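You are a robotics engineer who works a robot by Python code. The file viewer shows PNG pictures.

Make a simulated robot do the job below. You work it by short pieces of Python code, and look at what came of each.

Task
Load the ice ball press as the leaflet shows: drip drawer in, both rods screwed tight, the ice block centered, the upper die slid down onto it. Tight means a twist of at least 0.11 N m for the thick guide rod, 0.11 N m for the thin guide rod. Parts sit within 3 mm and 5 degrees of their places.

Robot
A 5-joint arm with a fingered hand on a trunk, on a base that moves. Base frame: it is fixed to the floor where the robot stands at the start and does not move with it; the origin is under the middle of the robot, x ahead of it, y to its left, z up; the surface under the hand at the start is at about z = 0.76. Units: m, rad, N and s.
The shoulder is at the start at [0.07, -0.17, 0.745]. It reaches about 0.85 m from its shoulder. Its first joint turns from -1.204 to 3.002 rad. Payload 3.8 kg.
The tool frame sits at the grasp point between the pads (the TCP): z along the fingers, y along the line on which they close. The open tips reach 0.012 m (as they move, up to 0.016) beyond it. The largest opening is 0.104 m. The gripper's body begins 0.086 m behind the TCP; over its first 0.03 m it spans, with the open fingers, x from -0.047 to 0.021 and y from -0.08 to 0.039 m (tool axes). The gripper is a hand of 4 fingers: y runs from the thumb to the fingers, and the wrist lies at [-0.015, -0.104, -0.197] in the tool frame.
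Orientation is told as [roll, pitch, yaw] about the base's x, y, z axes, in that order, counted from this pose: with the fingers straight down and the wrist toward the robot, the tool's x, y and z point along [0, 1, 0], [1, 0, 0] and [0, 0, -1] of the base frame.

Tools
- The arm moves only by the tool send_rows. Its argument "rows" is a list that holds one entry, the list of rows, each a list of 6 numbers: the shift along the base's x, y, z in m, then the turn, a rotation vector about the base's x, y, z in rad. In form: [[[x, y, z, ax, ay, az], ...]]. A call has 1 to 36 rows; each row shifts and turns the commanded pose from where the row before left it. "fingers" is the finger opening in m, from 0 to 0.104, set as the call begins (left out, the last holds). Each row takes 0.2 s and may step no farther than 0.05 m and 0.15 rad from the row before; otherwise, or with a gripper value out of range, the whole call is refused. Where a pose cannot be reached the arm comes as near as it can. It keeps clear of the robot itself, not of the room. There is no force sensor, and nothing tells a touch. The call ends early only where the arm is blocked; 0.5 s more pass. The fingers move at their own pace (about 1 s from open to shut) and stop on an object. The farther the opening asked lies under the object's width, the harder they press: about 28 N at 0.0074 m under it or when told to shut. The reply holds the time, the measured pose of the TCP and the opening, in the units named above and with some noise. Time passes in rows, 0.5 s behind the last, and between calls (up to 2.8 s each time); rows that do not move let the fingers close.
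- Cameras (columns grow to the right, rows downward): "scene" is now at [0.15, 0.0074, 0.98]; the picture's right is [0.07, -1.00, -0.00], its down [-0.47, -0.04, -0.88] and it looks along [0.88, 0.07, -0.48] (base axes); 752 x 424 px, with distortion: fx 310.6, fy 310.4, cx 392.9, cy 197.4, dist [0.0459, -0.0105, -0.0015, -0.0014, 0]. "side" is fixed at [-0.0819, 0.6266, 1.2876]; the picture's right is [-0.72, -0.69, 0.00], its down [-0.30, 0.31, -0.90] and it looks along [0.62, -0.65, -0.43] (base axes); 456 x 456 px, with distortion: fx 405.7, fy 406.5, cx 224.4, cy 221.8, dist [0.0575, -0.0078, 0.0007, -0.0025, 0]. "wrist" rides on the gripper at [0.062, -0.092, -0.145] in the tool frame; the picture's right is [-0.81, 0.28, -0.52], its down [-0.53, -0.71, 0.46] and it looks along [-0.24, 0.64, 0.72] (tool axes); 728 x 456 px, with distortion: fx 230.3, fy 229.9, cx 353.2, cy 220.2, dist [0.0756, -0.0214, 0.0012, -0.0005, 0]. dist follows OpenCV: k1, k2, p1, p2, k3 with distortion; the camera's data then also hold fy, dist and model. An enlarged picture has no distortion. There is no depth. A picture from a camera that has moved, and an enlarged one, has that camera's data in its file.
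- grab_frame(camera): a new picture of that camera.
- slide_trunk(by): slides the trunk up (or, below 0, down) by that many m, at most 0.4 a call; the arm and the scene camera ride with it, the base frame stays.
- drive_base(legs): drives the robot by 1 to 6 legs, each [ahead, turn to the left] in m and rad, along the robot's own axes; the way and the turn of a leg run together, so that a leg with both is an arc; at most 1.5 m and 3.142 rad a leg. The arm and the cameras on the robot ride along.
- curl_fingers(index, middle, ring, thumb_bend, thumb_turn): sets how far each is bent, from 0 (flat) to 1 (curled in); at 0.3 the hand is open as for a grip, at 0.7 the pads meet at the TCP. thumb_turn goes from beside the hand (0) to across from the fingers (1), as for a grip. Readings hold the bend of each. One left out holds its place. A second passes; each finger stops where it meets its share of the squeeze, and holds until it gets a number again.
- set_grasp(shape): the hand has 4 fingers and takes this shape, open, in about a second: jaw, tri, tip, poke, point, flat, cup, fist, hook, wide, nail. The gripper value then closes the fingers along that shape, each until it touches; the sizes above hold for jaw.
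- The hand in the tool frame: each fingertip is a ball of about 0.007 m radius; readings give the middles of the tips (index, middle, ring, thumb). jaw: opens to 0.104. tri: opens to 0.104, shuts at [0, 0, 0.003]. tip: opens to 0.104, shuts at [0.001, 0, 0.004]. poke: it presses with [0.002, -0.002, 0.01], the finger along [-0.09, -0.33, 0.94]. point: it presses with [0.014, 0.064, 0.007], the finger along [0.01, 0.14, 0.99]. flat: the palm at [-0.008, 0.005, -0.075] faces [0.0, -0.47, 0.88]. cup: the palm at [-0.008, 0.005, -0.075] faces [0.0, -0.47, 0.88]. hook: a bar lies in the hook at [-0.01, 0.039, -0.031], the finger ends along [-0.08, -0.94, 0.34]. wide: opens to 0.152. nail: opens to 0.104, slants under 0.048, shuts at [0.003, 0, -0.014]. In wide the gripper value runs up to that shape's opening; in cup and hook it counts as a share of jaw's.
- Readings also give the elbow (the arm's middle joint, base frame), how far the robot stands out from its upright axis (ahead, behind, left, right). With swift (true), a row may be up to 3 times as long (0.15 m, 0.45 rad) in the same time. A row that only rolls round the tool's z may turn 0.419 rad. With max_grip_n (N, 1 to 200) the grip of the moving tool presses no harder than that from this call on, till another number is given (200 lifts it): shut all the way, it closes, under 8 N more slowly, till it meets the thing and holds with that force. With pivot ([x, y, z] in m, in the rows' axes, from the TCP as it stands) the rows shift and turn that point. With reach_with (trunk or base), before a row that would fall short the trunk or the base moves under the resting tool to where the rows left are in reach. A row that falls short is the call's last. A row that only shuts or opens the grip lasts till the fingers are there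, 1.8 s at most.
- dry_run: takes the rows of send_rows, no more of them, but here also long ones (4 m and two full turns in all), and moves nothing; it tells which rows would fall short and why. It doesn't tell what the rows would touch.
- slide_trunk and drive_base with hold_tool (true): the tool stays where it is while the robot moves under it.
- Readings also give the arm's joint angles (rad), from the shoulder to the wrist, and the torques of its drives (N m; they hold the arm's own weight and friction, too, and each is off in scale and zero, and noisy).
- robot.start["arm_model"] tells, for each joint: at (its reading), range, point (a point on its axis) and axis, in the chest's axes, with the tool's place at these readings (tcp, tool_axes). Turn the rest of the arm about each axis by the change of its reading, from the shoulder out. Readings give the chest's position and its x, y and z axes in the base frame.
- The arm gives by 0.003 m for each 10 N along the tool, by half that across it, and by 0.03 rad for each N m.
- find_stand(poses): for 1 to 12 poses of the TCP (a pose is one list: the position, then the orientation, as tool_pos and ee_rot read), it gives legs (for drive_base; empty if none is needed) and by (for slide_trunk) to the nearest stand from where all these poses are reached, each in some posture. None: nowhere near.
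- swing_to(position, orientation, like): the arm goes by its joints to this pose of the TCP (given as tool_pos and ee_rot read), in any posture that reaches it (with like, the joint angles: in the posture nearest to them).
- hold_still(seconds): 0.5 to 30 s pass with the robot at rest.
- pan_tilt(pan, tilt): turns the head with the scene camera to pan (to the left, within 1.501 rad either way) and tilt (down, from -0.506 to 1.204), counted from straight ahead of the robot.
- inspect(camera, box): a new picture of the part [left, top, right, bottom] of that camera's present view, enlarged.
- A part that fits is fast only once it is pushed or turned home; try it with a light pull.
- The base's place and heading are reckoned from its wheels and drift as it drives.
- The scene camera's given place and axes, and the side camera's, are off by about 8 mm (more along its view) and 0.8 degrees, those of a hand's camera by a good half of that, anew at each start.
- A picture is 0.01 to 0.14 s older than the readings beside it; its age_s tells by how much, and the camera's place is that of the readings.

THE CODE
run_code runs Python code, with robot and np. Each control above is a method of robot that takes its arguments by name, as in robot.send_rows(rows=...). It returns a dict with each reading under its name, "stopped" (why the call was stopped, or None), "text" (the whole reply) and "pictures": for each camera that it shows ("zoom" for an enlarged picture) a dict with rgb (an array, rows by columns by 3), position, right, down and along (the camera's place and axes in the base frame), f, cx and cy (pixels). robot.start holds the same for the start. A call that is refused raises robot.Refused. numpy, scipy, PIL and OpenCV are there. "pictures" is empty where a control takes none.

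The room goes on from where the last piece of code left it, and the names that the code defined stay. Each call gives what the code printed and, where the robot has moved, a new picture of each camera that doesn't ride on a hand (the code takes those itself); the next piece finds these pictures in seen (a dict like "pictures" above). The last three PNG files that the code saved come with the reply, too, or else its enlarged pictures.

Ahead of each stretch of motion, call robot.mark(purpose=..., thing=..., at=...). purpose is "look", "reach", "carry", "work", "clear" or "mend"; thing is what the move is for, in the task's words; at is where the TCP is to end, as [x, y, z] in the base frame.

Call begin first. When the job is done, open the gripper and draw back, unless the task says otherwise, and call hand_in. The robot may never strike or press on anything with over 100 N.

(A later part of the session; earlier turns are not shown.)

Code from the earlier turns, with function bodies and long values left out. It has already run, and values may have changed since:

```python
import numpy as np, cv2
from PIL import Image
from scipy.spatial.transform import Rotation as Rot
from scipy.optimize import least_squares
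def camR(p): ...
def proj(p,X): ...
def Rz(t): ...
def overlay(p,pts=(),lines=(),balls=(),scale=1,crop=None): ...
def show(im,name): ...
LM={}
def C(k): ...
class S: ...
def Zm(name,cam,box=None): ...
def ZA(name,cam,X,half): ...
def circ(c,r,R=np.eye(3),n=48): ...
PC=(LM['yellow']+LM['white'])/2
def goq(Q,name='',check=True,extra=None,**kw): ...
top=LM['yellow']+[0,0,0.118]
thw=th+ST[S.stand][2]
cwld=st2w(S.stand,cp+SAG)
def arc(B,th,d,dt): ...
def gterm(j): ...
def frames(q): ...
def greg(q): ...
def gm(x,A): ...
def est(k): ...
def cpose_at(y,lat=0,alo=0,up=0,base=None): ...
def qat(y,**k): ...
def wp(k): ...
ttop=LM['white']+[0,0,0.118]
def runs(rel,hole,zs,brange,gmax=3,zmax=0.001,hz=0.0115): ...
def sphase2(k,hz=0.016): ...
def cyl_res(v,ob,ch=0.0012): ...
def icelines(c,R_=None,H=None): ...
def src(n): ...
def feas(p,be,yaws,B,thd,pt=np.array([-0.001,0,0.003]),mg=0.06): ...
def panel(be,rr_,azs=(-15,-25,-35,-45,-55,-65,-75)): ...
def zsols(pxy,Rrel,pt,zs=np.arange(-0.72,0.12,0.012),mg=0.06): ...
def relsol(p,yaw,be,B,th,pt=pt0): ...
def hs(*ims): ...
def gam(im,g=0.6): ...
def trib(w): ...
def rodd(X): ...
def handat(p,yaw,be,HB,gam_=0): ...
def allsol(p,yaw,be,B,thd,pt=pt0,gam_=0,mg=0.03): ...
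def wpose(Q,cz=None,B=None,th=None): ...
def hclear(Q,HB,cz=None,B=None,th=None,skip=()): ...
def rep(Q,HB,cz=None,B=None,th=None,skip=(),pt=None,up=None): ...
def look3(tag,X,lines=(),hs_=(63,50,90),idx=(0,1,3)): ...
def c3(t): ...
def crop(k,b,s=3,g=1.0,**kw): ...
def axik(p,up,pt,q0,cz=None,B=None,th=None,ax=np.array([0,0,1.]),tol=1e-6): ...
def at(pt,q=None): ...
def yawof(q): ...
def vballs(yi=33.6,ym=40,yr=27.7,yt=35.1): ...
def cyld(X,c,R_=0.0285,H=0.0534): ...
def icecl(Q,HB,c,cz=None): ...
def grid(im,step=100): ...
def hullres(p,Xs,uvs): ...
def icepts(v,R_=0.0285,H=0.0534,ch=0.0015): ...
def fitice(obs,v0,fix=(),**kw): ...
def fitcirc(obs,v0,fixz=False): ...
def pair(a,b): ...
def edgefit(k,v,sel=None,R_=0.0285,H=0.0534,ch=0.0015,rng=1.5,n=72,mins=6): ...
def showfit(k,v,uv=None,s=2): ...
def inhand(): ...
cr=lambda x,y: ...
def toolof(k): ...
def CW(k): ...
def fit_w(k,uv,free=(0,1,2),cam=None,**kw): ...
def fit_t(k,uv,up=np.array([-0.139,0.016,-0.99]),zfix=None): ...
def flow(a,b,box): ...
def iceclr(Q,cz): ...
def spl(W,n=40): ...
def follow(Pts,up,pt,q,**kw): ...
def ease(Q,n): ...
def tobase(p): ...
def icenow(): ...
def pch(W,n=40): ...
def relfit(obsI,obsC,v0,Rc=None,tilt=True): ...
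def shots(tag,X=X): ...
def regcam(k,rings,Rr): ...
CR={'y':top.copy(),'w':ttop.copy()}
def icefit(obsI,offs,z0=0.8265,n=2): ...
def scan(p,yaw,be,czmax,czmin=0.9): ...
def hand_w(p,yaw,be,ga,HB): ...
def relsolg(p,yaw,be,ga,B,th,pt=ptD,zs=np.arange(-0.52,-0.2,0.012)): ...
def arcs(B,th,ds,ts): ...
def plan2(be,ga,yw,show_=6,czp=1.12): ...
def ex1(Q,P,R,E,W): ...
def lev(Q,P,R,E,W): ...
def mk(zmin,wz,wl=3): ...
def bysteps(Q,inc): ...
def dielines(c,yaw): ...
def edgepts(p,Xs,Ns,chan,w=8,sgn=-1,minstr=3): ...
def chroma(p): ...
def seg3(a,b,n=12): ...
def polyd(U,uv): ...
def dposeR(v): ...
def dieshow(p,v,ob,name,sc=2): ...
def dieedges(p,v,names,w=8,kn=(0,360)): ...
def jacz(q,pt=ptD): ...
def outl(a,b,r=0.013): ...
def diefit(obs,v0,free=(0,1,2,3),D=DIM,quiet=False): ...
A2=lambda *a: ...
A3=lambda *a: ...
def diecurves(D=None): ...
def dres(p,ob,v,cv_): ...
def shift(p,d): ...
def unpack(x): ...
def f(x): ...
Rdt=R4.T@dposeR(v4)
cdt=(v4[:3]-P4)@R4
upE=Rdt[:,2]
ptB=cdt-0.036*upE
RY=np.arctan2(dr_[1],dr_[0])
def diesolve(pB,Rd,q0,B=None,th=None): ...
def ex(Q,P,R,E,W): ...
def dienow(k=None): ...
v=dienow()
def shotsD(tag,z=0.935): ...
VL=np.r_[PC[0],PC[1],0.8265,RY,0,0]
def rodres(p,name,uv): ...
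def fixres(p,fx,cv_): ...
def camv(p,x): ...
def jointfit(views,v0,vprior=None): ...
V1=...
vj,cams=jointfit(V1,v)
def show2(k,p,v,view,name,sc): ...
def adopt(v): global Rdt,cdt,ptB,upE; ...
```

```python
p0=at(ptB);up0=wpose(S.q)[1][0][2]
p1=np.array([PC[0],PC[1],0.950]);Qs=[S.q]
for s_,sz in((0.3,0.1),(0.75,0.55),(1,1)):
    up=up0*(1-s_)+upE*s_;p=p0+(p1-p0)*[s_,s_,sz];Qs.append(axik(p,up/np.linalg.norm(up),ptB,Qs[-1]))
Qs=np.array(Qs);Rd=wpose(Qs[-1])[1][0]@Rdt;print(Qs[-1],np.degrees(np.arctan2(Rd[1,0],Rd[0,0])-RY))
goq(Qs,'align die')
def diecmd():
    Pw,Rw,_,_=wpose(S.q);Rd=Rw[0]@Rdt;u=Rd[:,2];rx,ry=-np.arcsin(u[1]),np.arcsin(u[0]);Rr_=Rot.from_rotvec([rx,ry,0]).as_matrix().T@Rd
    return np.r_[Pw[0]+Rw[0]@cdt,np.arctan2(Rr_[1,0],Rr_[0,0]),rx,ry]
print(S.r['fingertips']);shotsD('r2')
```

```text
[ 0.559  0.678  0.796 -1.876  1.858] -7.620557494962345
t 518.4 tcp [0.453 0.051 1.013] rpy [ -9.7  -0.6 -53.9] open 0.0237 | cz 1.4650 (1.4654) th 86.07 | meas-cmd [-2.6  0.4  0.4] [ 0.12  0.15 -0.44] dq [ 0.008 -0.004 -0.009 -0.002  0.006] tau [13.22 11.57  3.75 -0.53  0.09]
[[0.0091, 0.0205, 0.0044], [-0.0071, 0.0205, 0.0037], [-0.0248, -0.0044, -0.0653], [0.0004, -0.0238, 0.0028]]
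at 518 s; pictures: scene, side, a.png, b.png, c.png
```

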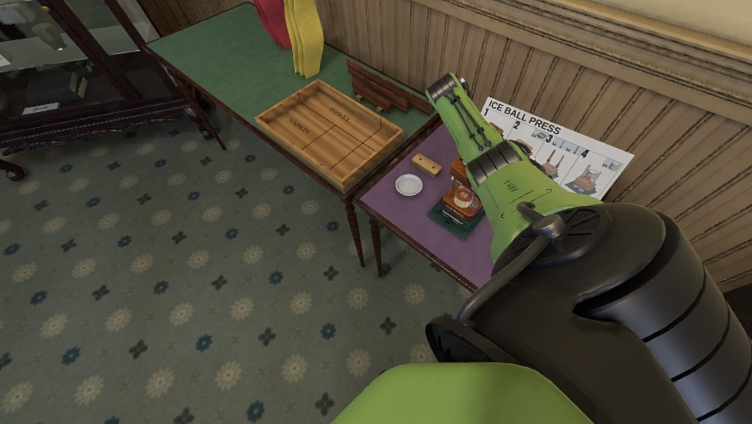

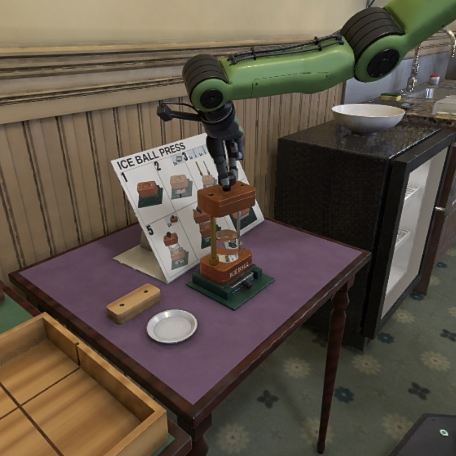

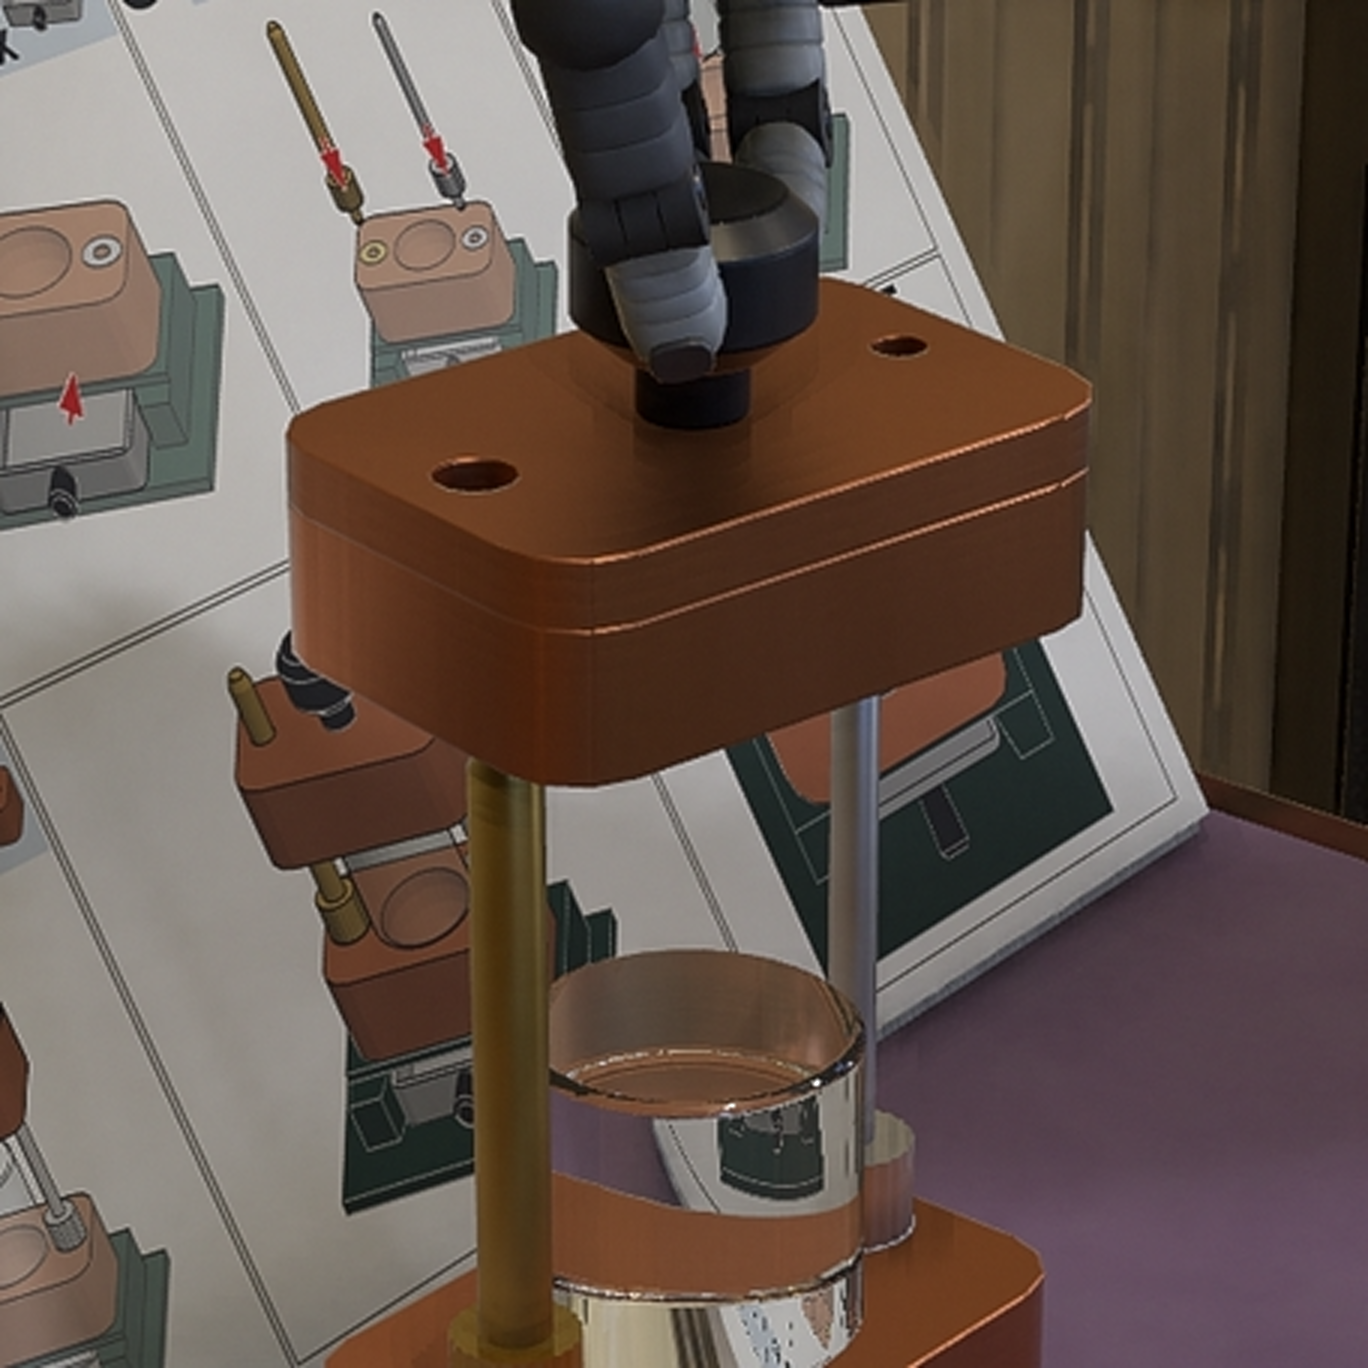

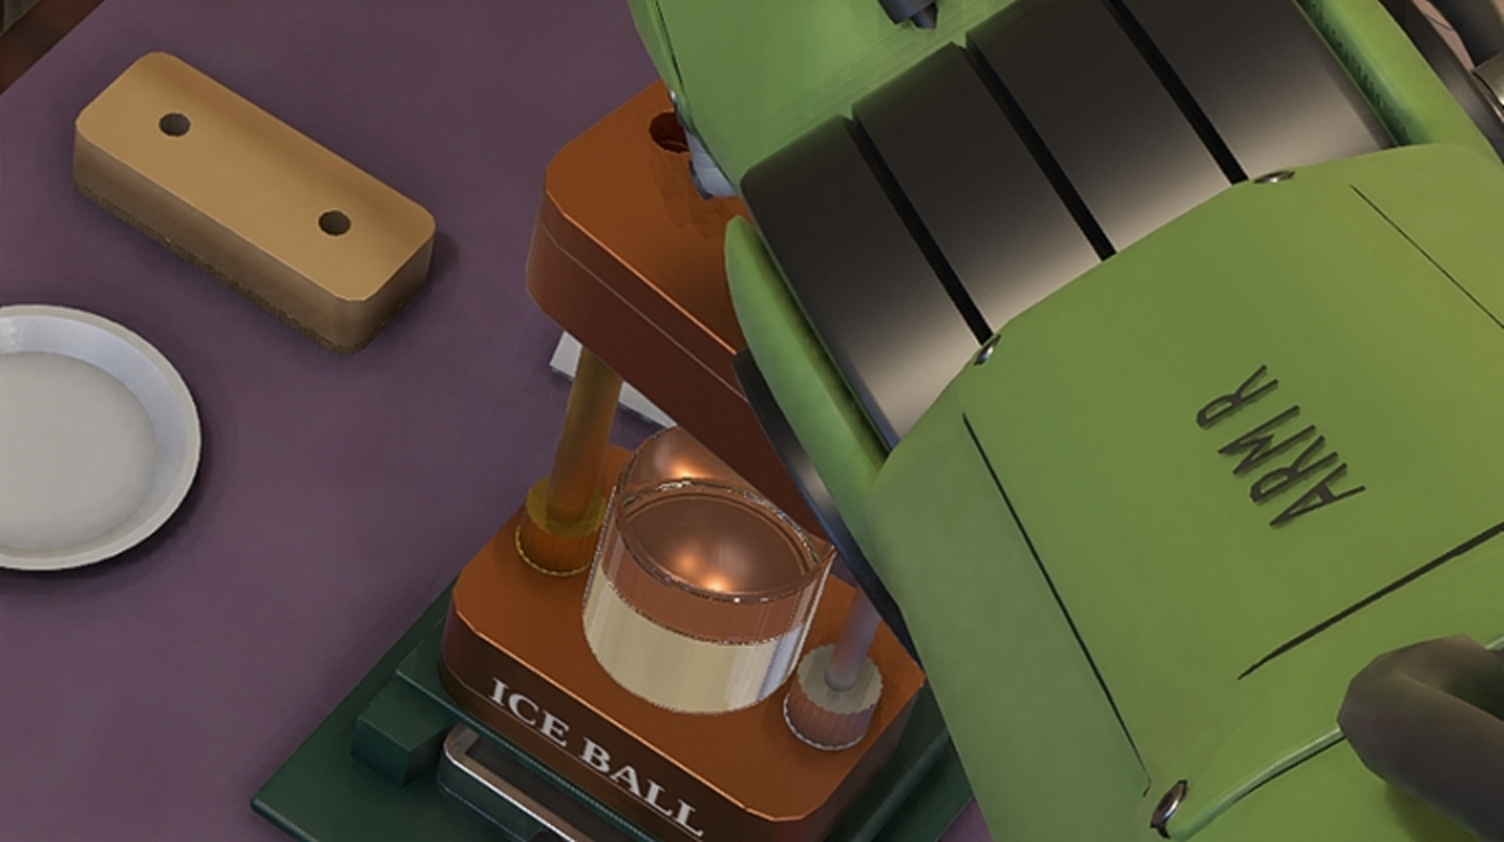

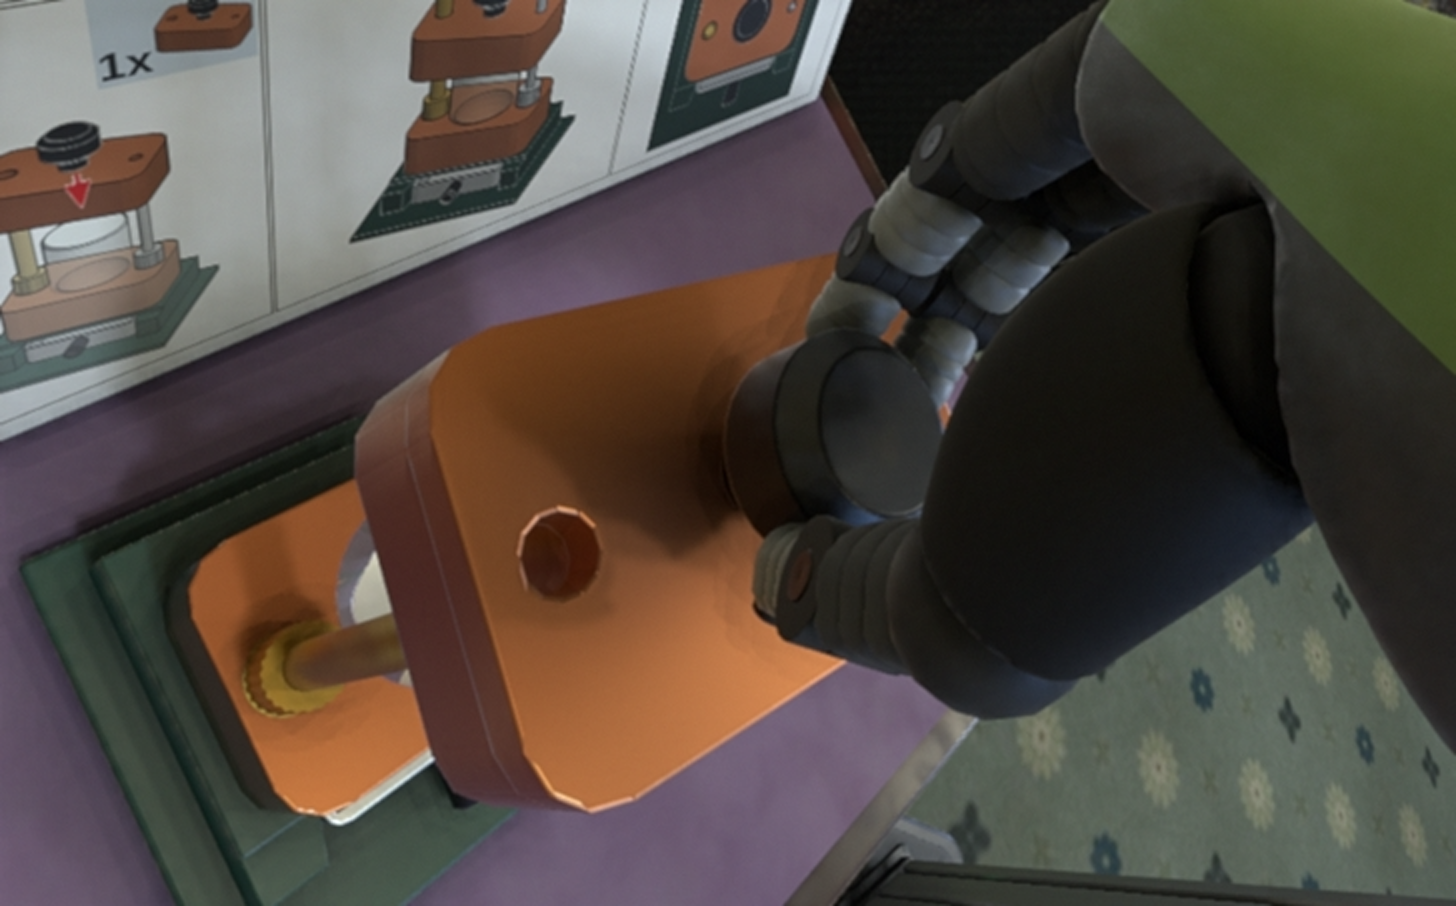

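```python
V2={'r2_sd':({'body':A3((287,435),(290,520),(294,652),(400,716),(500,775),(540,785),(590,786),(650,775),(800,722),(950,666),(1055,630),(1080,615),(1087,480),(1092,385),(1070,369),(950,323),(850,284),(500,351),(380,388),(310,410)),
  'L-':A3((660,545),(800,500),(950,452),(1060,417)),'L-m':A3((660,618),(800,570),(950,520),(1060,485)),
  'big':A3((432,476),(452,461),(480,457),(508,463),(519,475),(500,488),(470,491),(443,487)),'small':A3((870,346),(898,335),(927,345),(898,357)),'knob':A3((568,235),(570,305),(819,240),(817,310),(590,339),(750,351),(795,336))},
  {'y':A3((467,790),(471,1000),(476,1250),(545,800),(549,1000),(552,1250)),'w':A3((832,720),(829,900),(879,720),(876,900),(875,1100)),'ice':A3((600,960),(700,949),(790,962),(863,1120),(861,1250)),'rw':A3((915,1228),(900,1244),(870,1252))}),
 'r2_sc':({'L-':A2((575,224),(650,284),(730,349)),'L-m':A2((570,261),(650,324),(735,393)),'L-b':A2((555,322),(660,411),(790,519)),'S-':A2((572,141),(620,108),(655,82)),'big':A2((648,131),(657,116),(675,111),(660,147),(680,153)),'body':A2((526,275),(535,225),(546,170))},
  {'L-':A2((485,641),(600,716),(735,803)),'S-':A2((474,560),(510,522)),'S+':A2((850,780),(910,702)),'ry':A2((514,533),(521,556),(541,571),(568,575),(584,568)),'rw':A2((783,705),(789,728),(808,745),(836,749),(862,737)),'y':A2((580,352),(551,475),(622,385),(598,480)),'plateFL':A2((252,803))}),
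 'r2_w':({'L+':A2((500,325),(660,290),(830,256)),'L-':A2((660,783),(750,722),(845,660)),'S-':A2((440,462),(480,595),(522,745)),'S-m':A2((412,480),(450,610),(488,740)),'S-b':A2((361,500),(395,625),(430,755)),
  'big':A2((516,553),(528,521),(556,505),(588,513),(603,548),(593,584),(562,602),(531,590)),'knob':A2((723,438),(733,393),(763,358),(818,333),(858,328),(738,498),(762,533)),'ktop':A2((819,424),(826,379),(850,351),(883,346),(833,469),(863,504))},
  {'L+':A2((235,536),(345,484)),'S-':A2((194,622),(230,700),(270,785)),'L-':A2((360,798),(425,753)),'ry':A2((258,644),(245,675),(254,703),(280,717),(305,712)),'y':A2((335,630),(390,614),(335,683),(400,670)),'plateBL':A2((22,564))})}
vj,cams=jointfit(V2,diecmd())
for k in V2: jointfit({a:b for a,b in V2.items() if a!=k},vj)
print(diecmd()[:3],vj[:3],np.degrees(diecmd()[3:]),np.degrees(vj[3:]))
for k,n_,sc in zip(V2,('a.png','b.png','c.png'),(3,2,2)): show2(k,cams[k],vj,V2[k],n_,sc)
```

```text
['r2_sd', 'r2_sc', 'r2_w'] bottom middle-PC [-0.39 -0.52] z 0.9504 yaw err -9.43 tilt [-0.14 -0.3 ] | big [ 6.53 -0.81] small [-7.26 -0.33] rms 0.32 sd [0.2  0.19 0.27 0.16 0.11 0.13]
     r2_sd [-0.22 -0.69  0.36  0.03 -0.03  0.01]
     r2_sc [-0.79  0.91 -2.57  0.02 -0.18 -0.09]
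     r2_w [-1.81  0.25 -0.7  -0.18 -0.04  0.14]
['r2_sc', 'r2_w'] bottom middle-PC [-0.12 -0.31] z 0.9507 yaw err -9.28 tilt [ 0.36 -0.44] | big [ 6.69 -0.58] small [-6.88 -0.12] rms 0.34 sd [0.34 0.3  0.49 0.21 0.24 0.26]
     r2_sc [-0.19  1.25 -0.69  0.01 -0.09 -0.14]
     r2_w [-1.74  0.04  0.06 -0.11 -0.02  0.18]
['r2_sd', 'r2_w'] bottom middle-PC [-0.56 -0.37] z 0.9503 yaw err -9.35 tilt [-0.14 -0.34] | big [ 6.3  -0.64] small [-7.38 -0.18] rms 0.30 sd [0.28 0.32 0.31 0.19 0.11 0.14]
     r2_sd [-0.31 -0.68 -0.19  0.02 -0.05  0.01]
     r2_w [-2.32  0.61 -0.87 -0.24 -0.12  0.19]
['r2_sd', 'r2_sc'] bottom middle-PC [-0.29 -0.73] z 0.9504 yaw err -9.61 tilt [-0.28 -0.26] | big [ 6.77 -1.03] small [-7.29 -0.52] rms 0.29 sd [0.23 0.21 0.29 0.21 0.13 0.14]
     r2_sd [-0.34 -0.41  0.35  0.01 -0.02  0.01]
     r2_sc [ 0.08  0.23 -2.5   0.07 -0.13 -0.09]
[0.46  0.046 0.986] [0.46  0.046 0.986] [-94.84  -0.    -0.  ] [-96.651  -0.139  -0.298]
at 518 s; pictures: a.png, b.png, c.png
```

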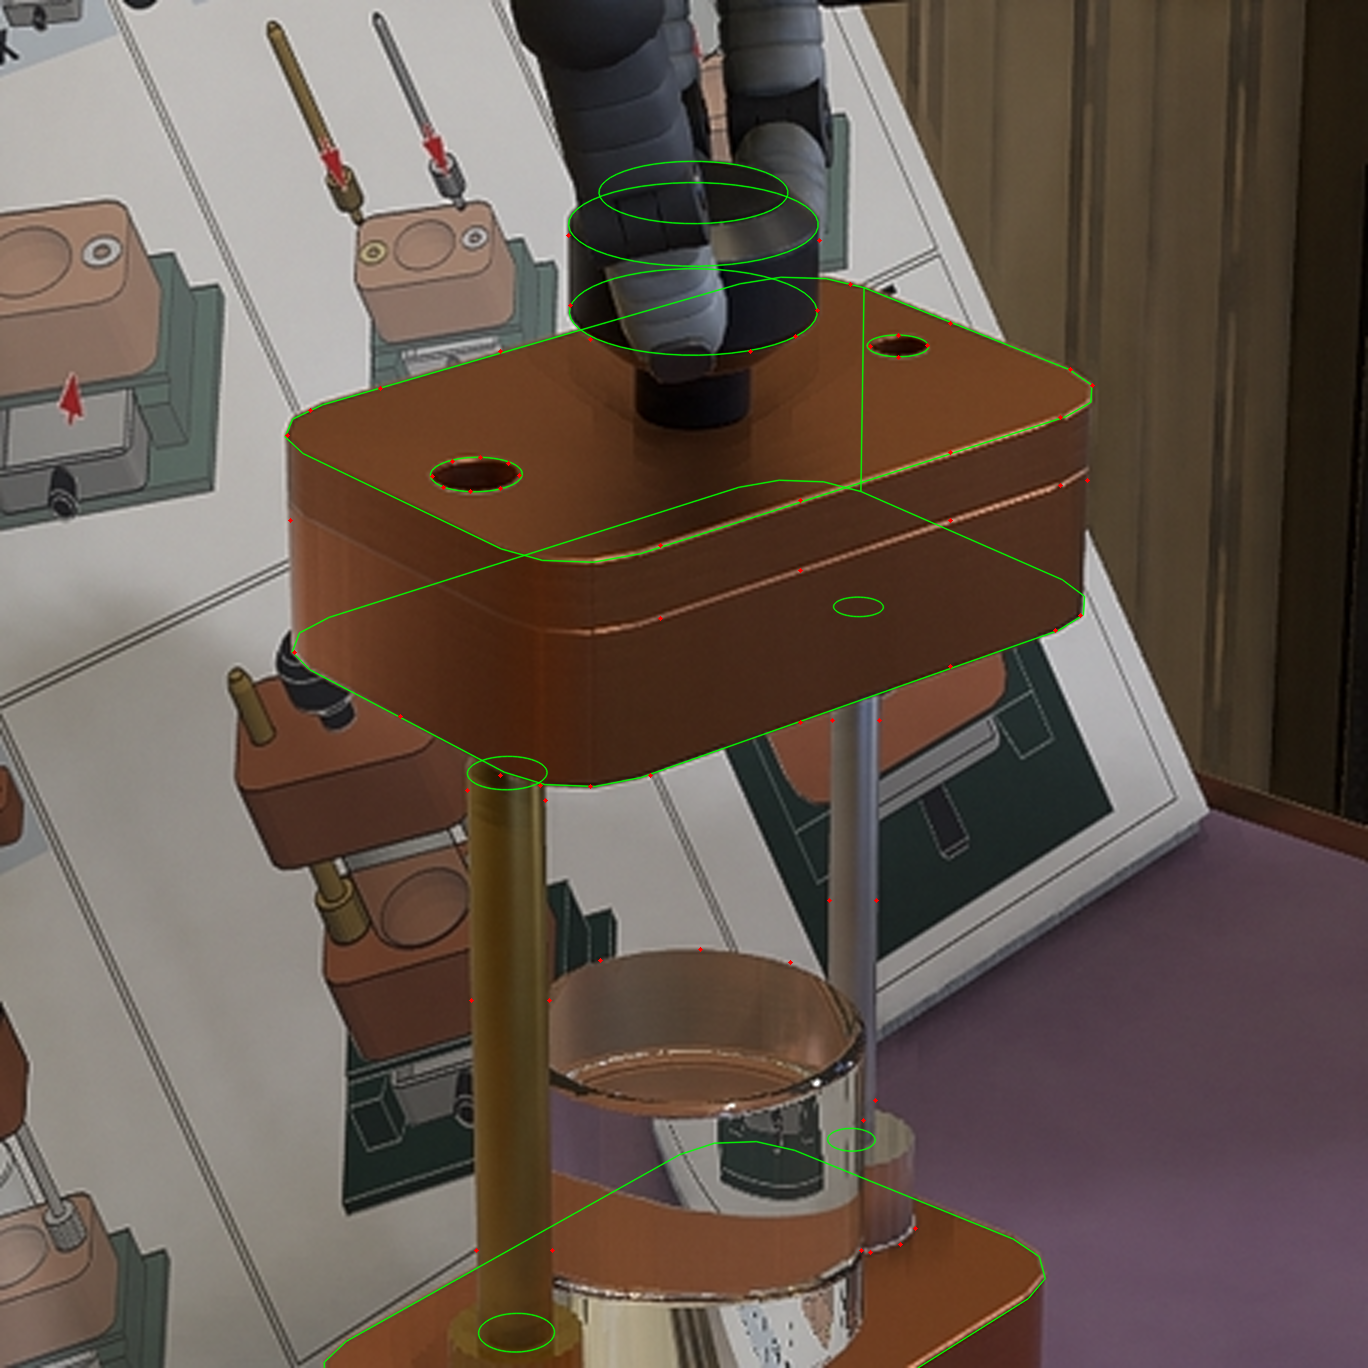

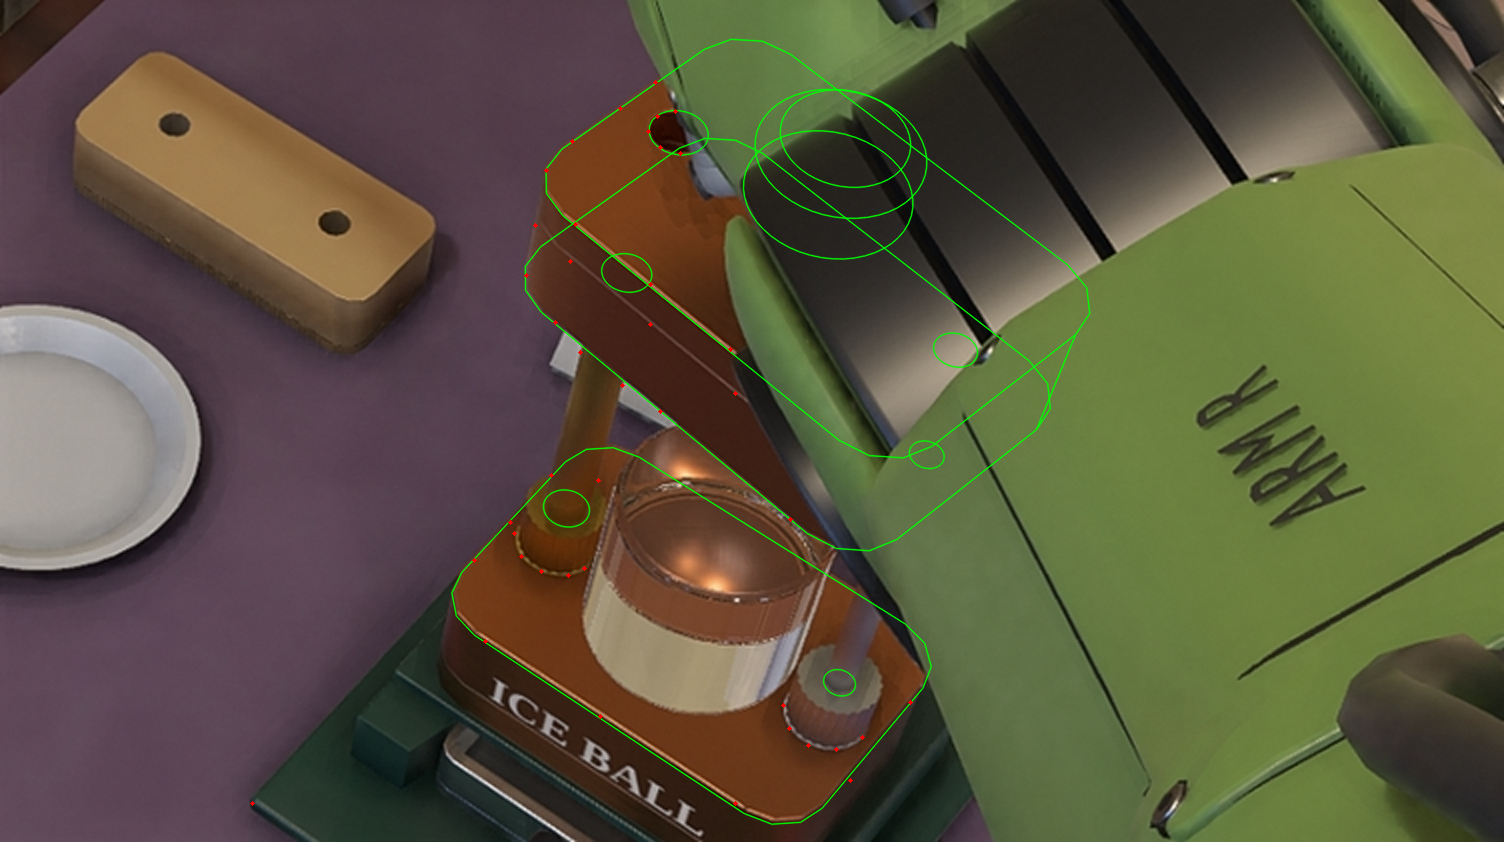

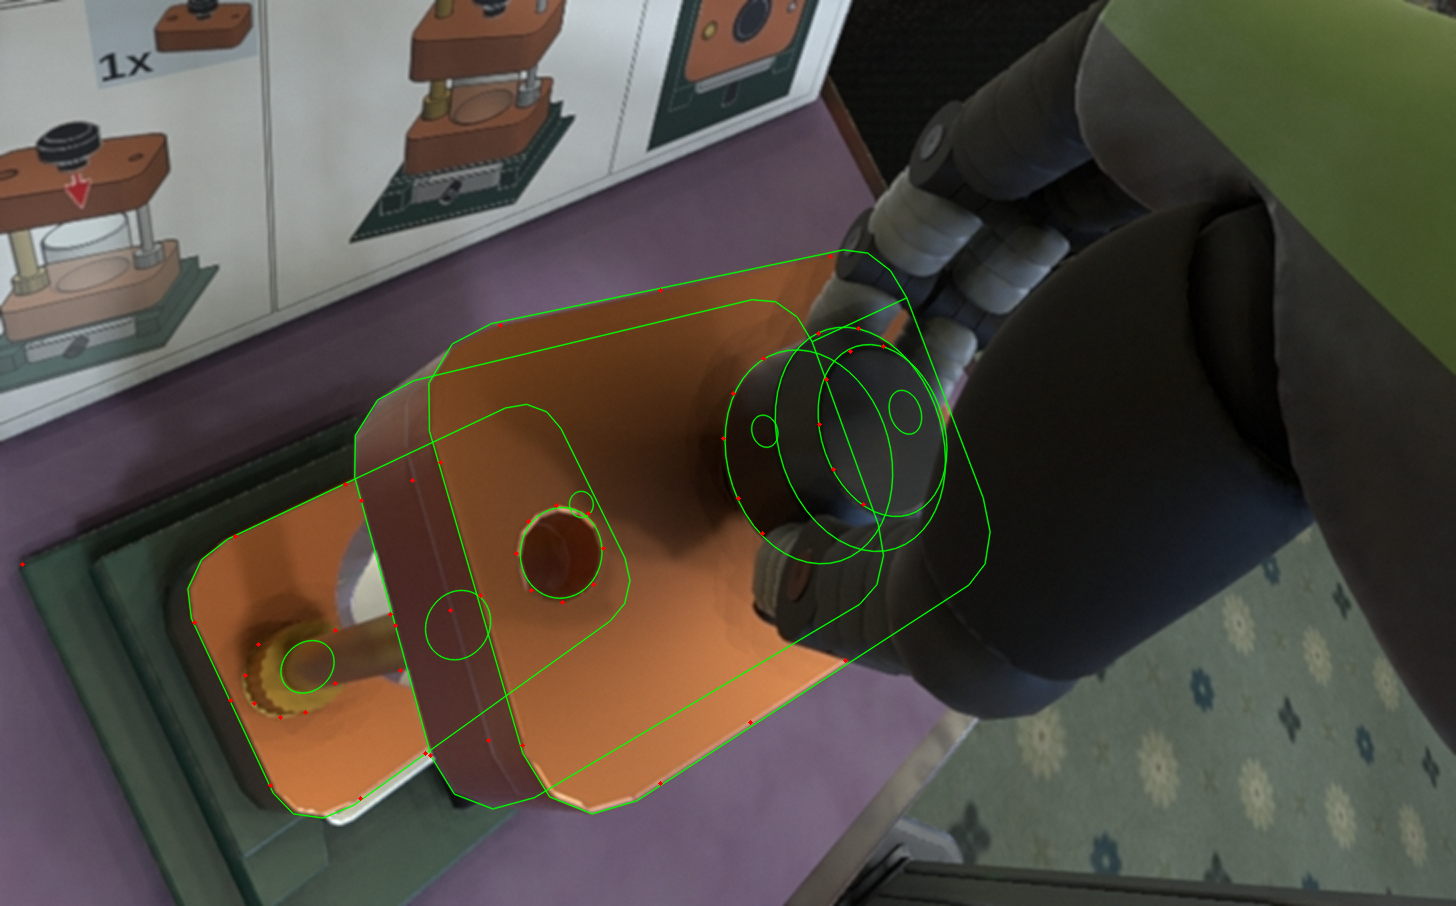

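```python
adopt(vj)
def dieik(xy,yaw,tilt,q0):
    """at the present trunk height: joints for the die's place, turn and tilt; its height is what comes"""
    Rd=Rot.from_rotvec(np.radians([tilt[0],tilt[1],0])).as_matrix()@Rz(yaw)
    q,cz=diesolve(np.array([xy[0],xy[1],0.95]),Rd,q0);return q,0.95+S.cz-cz
for ty in(0,-0.15,-0.3):
    q,z=dieik(PC[:2],RY-np.radians(0.4),(0,ty),S.q);print(ty,q,z)
```

```text
0 [ 0.481  0.68   0.904 -1.838  1.757] 0.9441213290732335
-0.15 [ 0.478  0.681  0.912 -1.843  1.758] 0.9453260570462028
-0.3 [ 0.475  0.682  0.921 -1.848  1.76 ] 0.9465636481378119
at 518 s; pictures: none, as the robot has not moved
```

```python
y0=vj[3];y1=RY-np.radians(0.4);Qs=[S.q]
c0=at(ptB)[:2]
for s_ in(0.2,0.55,0.85,1.0):
    q,z=dieik(c0+(PC[:2]-c0)*min(1,s_*1.5),y0+(y1-y0)*s_,(-0.14*(1-s_),-0.3),Qs[-1]);Qs.append(q);print(q,round(z,4))
assert z>0.946
goq(np.array(Qs),'turn into line')
print(S.r['fingertips']);shotsD('r3')
```

```text
[ 0.542  0.679  0.824 -1.873  1.838] 0.9501
[ 0.512  0.681  0.869 -1.865  1.803] 0.9492
[ 0.487  0.682  0.904 -1.854  1.774] 0.9476
[ 0.475  0.682  0.921 -1.848  1.76 ] 0.9466
t 519.7 tcp [0.453 0.052 1.009] rpy [ -9.7  -0.3 -44.8] open 0.0237 | cz 1.4650 (1.4662) th 86.07 | meas-cmd [-2.4  0.6 -0.3] [ 0.21  0.35 -0.42] dq [ 0.008 -0.003 -0.008 -0.002  0.005] tau [12.38 12.4   3.8  -0.45  0.17]
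[[0.0091, 0.0205, 0.0044], [-0.0071, 0.0205, 0.0037], [-0.0248, -0.0044, -0.0653], [0.0004, -0.0238, 0.0028]]
at 520 s; pictures: scene, side, a.png, b.png, c.png
```

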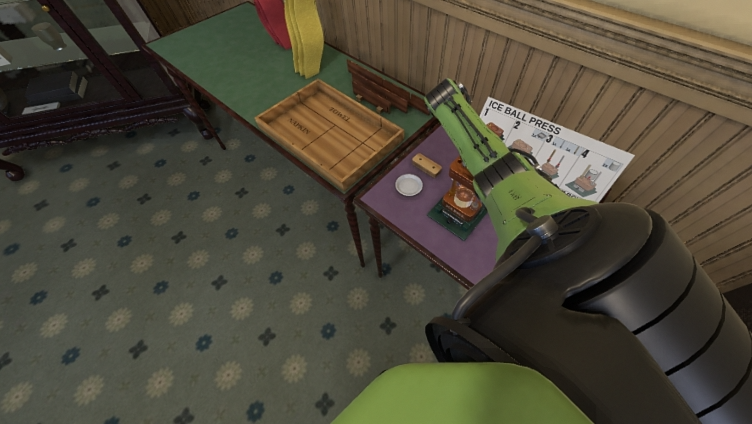

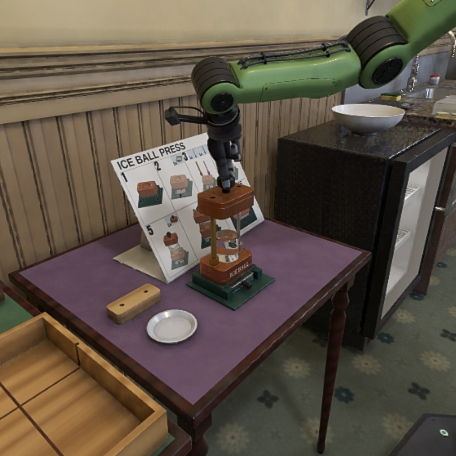

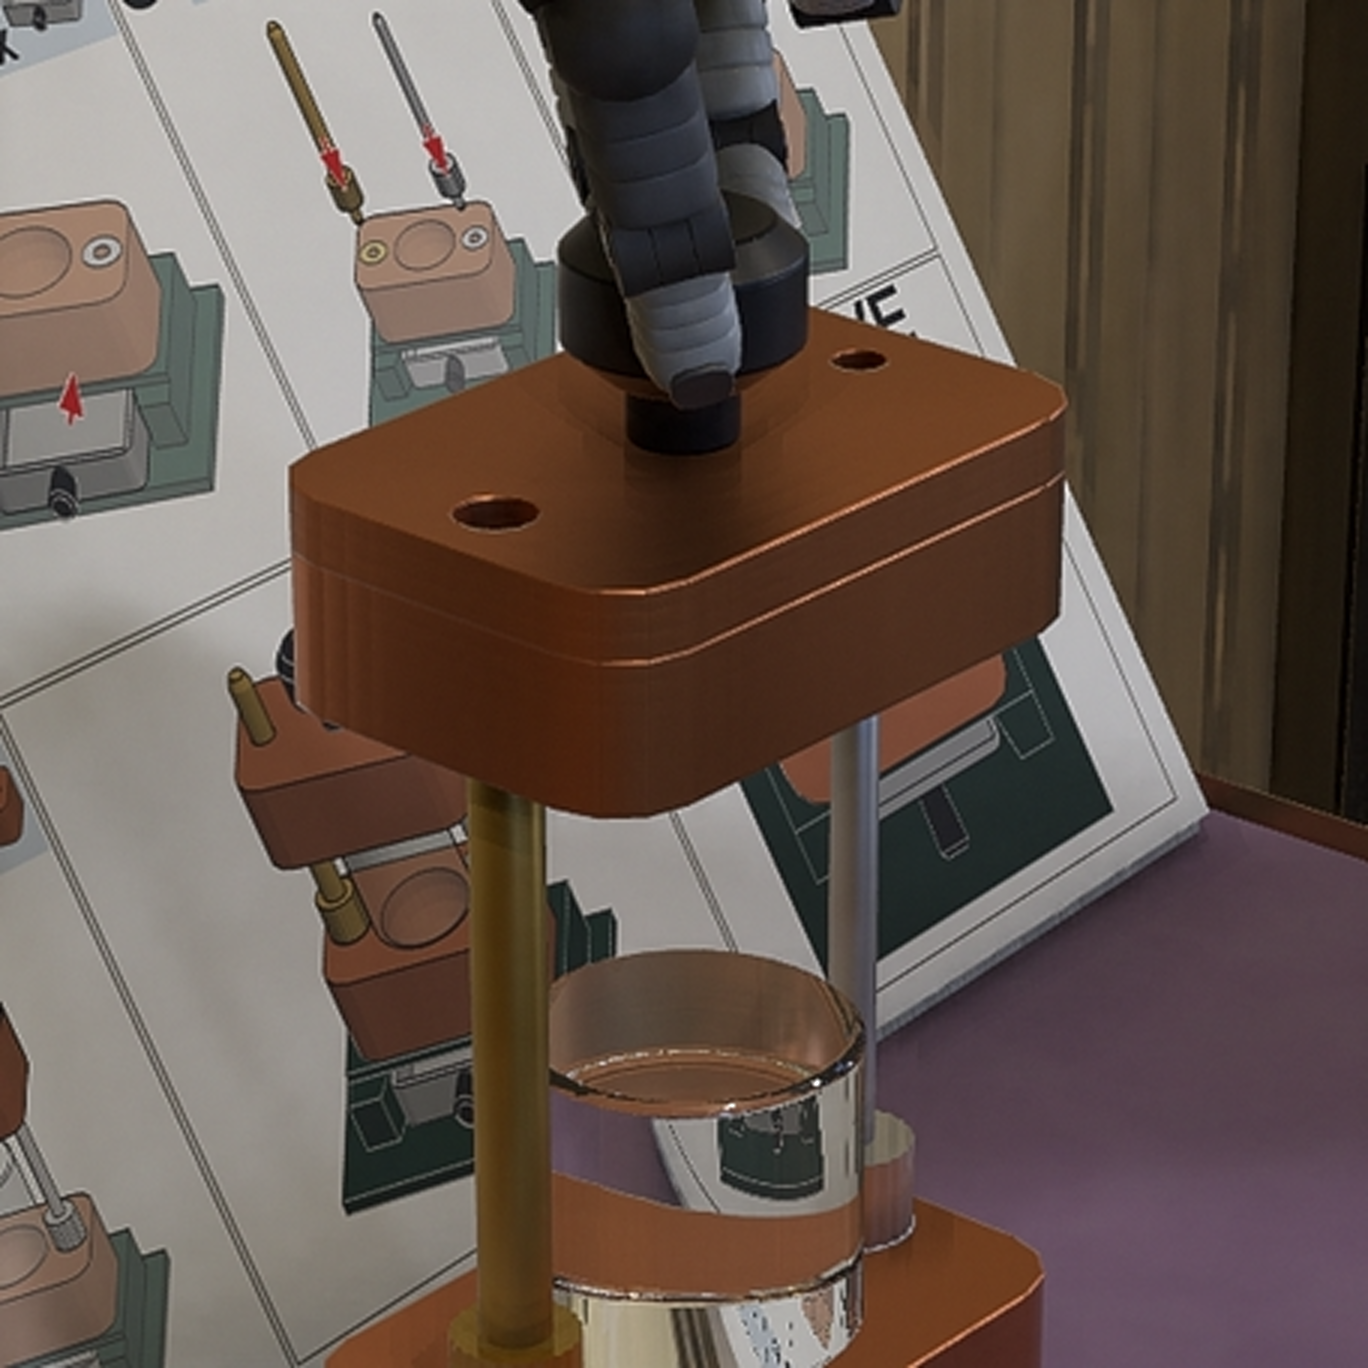

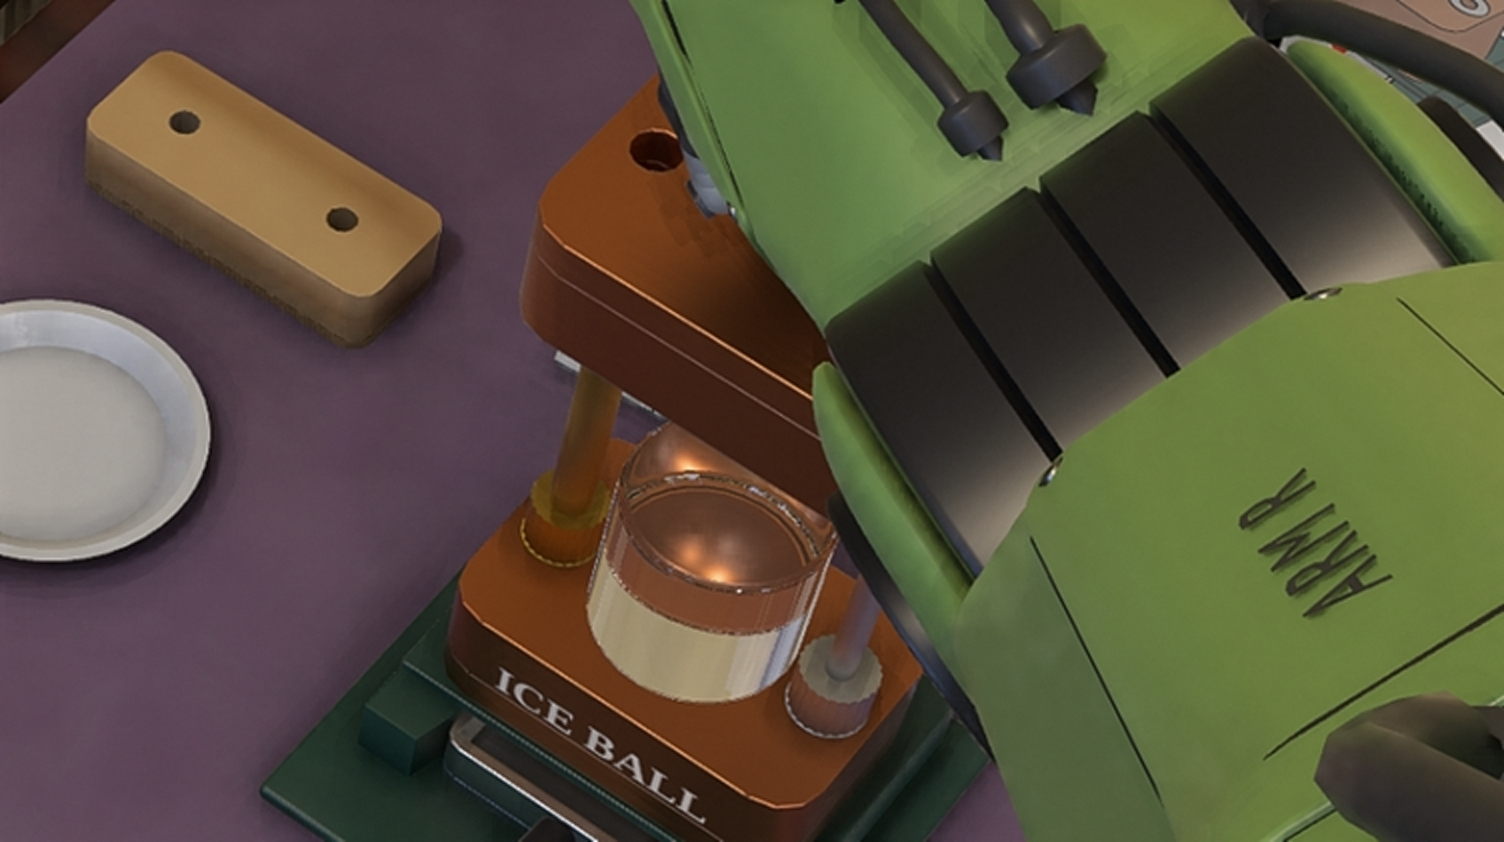

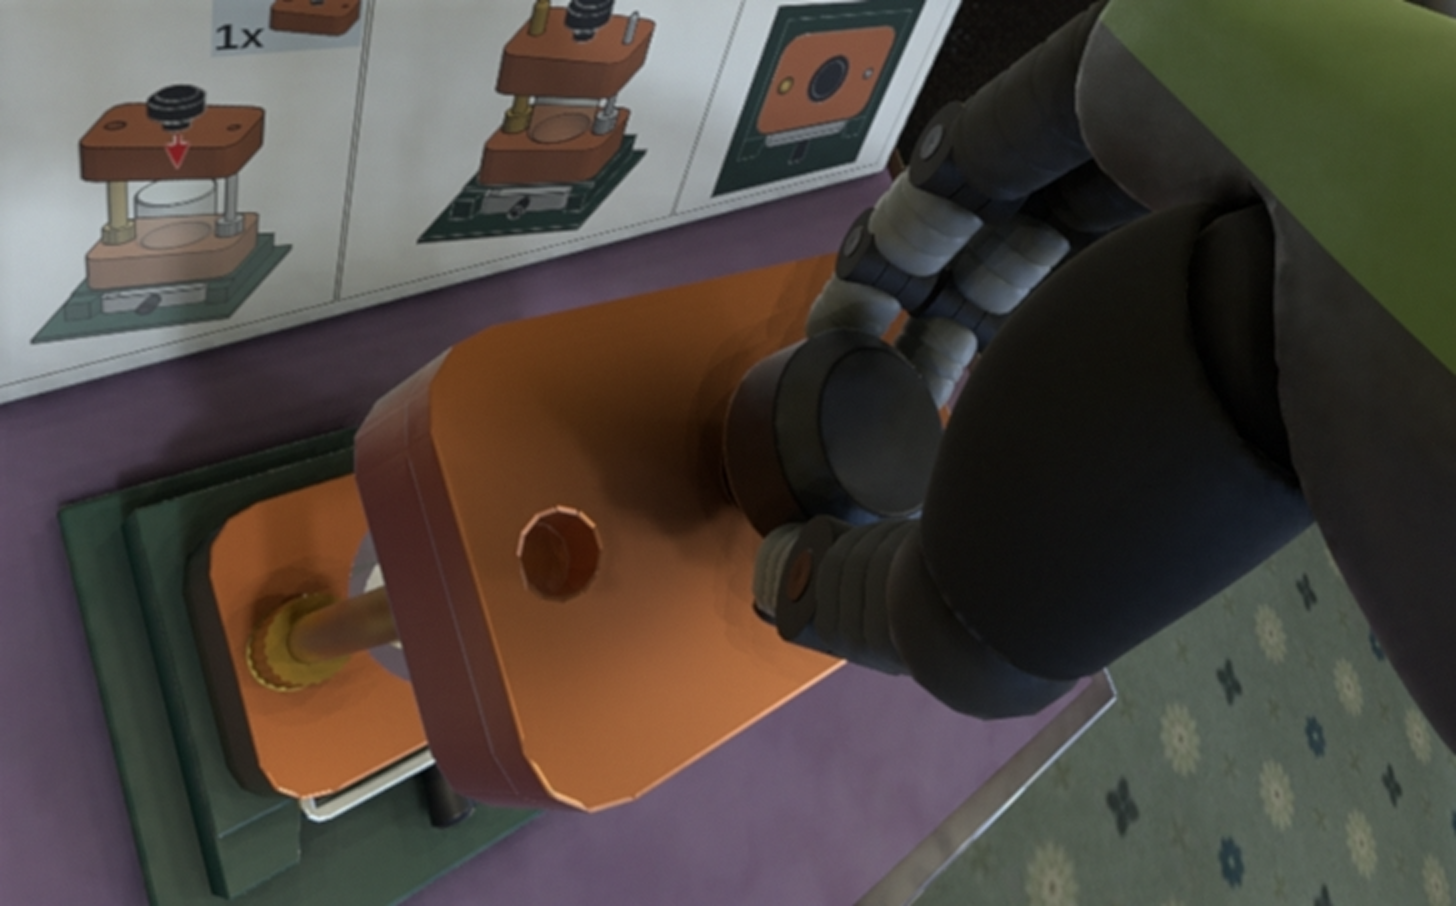

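```python
V3={'r3_sd':({'body':A3((289,470),(292,560),(298,703),(400,752),(560,810),(610,818),(660,813),(800,751),(950,676),(1045,626),(1060,610),(1063,500),(1065,398),(1050,376),(930,341),(830,313),(500,381),(380,426),(305,457)),
  'L-':A3((695,577),(800,527),(950,458),(1035,420)),'L-m':A3((700,649),(800,600),(950,529),(1035,489)),
  'big':A3((451,513),(472,498),(500,494),(528,500),(541,512),(520,526),(490,530),(462,525)),'small':A3((831,359),(858,349),(887,358),(858,371)),'knob':A3((557,262),(559,335),(809,255),(807,330),(580,363),(765,369),(790,357))},V2['r2_sd'][1]),
 'r3_sc':({'L-':A2((580,258),(680,320),(800,393)),'L-m':A2((575,294),(680,359),(810,440)),'L-b':A2((560,353),(680,428),(820,513)),'S-':A2((565,165),(610,121),(650,83)),'big':A2((629,150),(639,134),(659,129),(680,141),(683,158),(668,171),(645,168)),'body':A2((520,303),(528,255),(540,202))},
  {k:u for k,u in V1['r1_sc'][1].items() if k!='y'}),
 'r3_w':(V2['r2_w'][0],{'L+':A2((262,504),(345,478)),'S-':A2((212,590),(235,670),(261,765)),'L-':A2((345,784),(420,747)),'ry':A2((264,612),(247,642),(254,672),(280,690),(305,687)),'y':A2((330,606),(380,590),(330,658),(392,644)),'plateBL':A2((59,511))})}
V3['r3_sd'][1]['w']=A3((832,750),(829,900),(879,750),(876,900),(875,1100));V3['r3_sd'][1]['y']=A3((468,830),(471,1000),(476,1250),(546,830),(549,1000),(552,1250))
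vj,cams=jointfit(V3,diecmd())
for k in V3: jointfit({a:b for a,b in V3.items() if a!=k},vj)
for k,n_,sc in zip(V3,('a.png','b.png','c.png'),(3,2,2)): show2(k,cams[k],vj,V3[k],n_,sc)
print(jacz(S.q,ptB)[:,2])
```

```text
['r3_sd', 'r3_sc', 'r3_w'] bottom middle-PC [0.29 0.87] z 0.9465 yaw err -0.47 tilt [-0.28 -0.09] | big [0.66 0.83] small [-0.03  0.82] rms 0.37 sd [0.22 0.23 0.28 0.16 0.11 0.15]
     r3_sd [-0.19 -0.17  0.06  0.01 -0.05 -0.02]
     r3_sc [ 3.22  1.81 -1.86  0.04  0.06 -0.14]
     r3_w [-0.97  1.04 -0.24 -0.26 -0.16 -0.17]
['r3_sc', 'r3_w'] bottom middle-PC [0.78 1.39] z 0.9465 yaw err -0.47 tilt [ 0.44 -0.69] | big [1.15 1.35] small [0.47 1.34] rms 0.40 sd [0.35 0.35 0.51 0.25 0.26 0.26]
     r3_sc [ 1.86  2.88 -0.82  0.02  0.04 -0.25]
     r3_w [-0.73  1.01  0.2  -0.23 -0.17 -0.34]
['r3_sd', 'r3_w'] bottom middle-PC [0.32 0.66] z 0.9463 yaw err -0.41 tilt [-0.27  0.11] | big [0.64 0.62] small [0.04 0.61] rms 0.36 sd [0.31 0.35 0.34 0.18 0.11 0.15]
     r3_sd [-0.08 -0.55 -0.02  0.02 -0.04 -0.01]
     r3_w [-0.82  0.73 -0.37 -0.22 -0.1  -0.08]
['r3_sd', 'r3_sc'] bottom middle-PC [0.17 0.75] z 0.9465 yaw err -0.28 tilt [-0.35  0.08] | big [0.4  0.71] small [-0.01  0.71] rms 0.33 sd [0.28 0.27 0.3  0.19 0.12 0.15]
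     r3_sd [-0.19 -0.62  0.13  0.02 -0.04  0.  ]
     r3_sc [ 4.02  1.9  -2.27  0.03  0.08 -0.12]
[ 0.318  0.36   0.187 -0.045  0.002]
at 520 s; pictures: a.png, b.png, c.png
```

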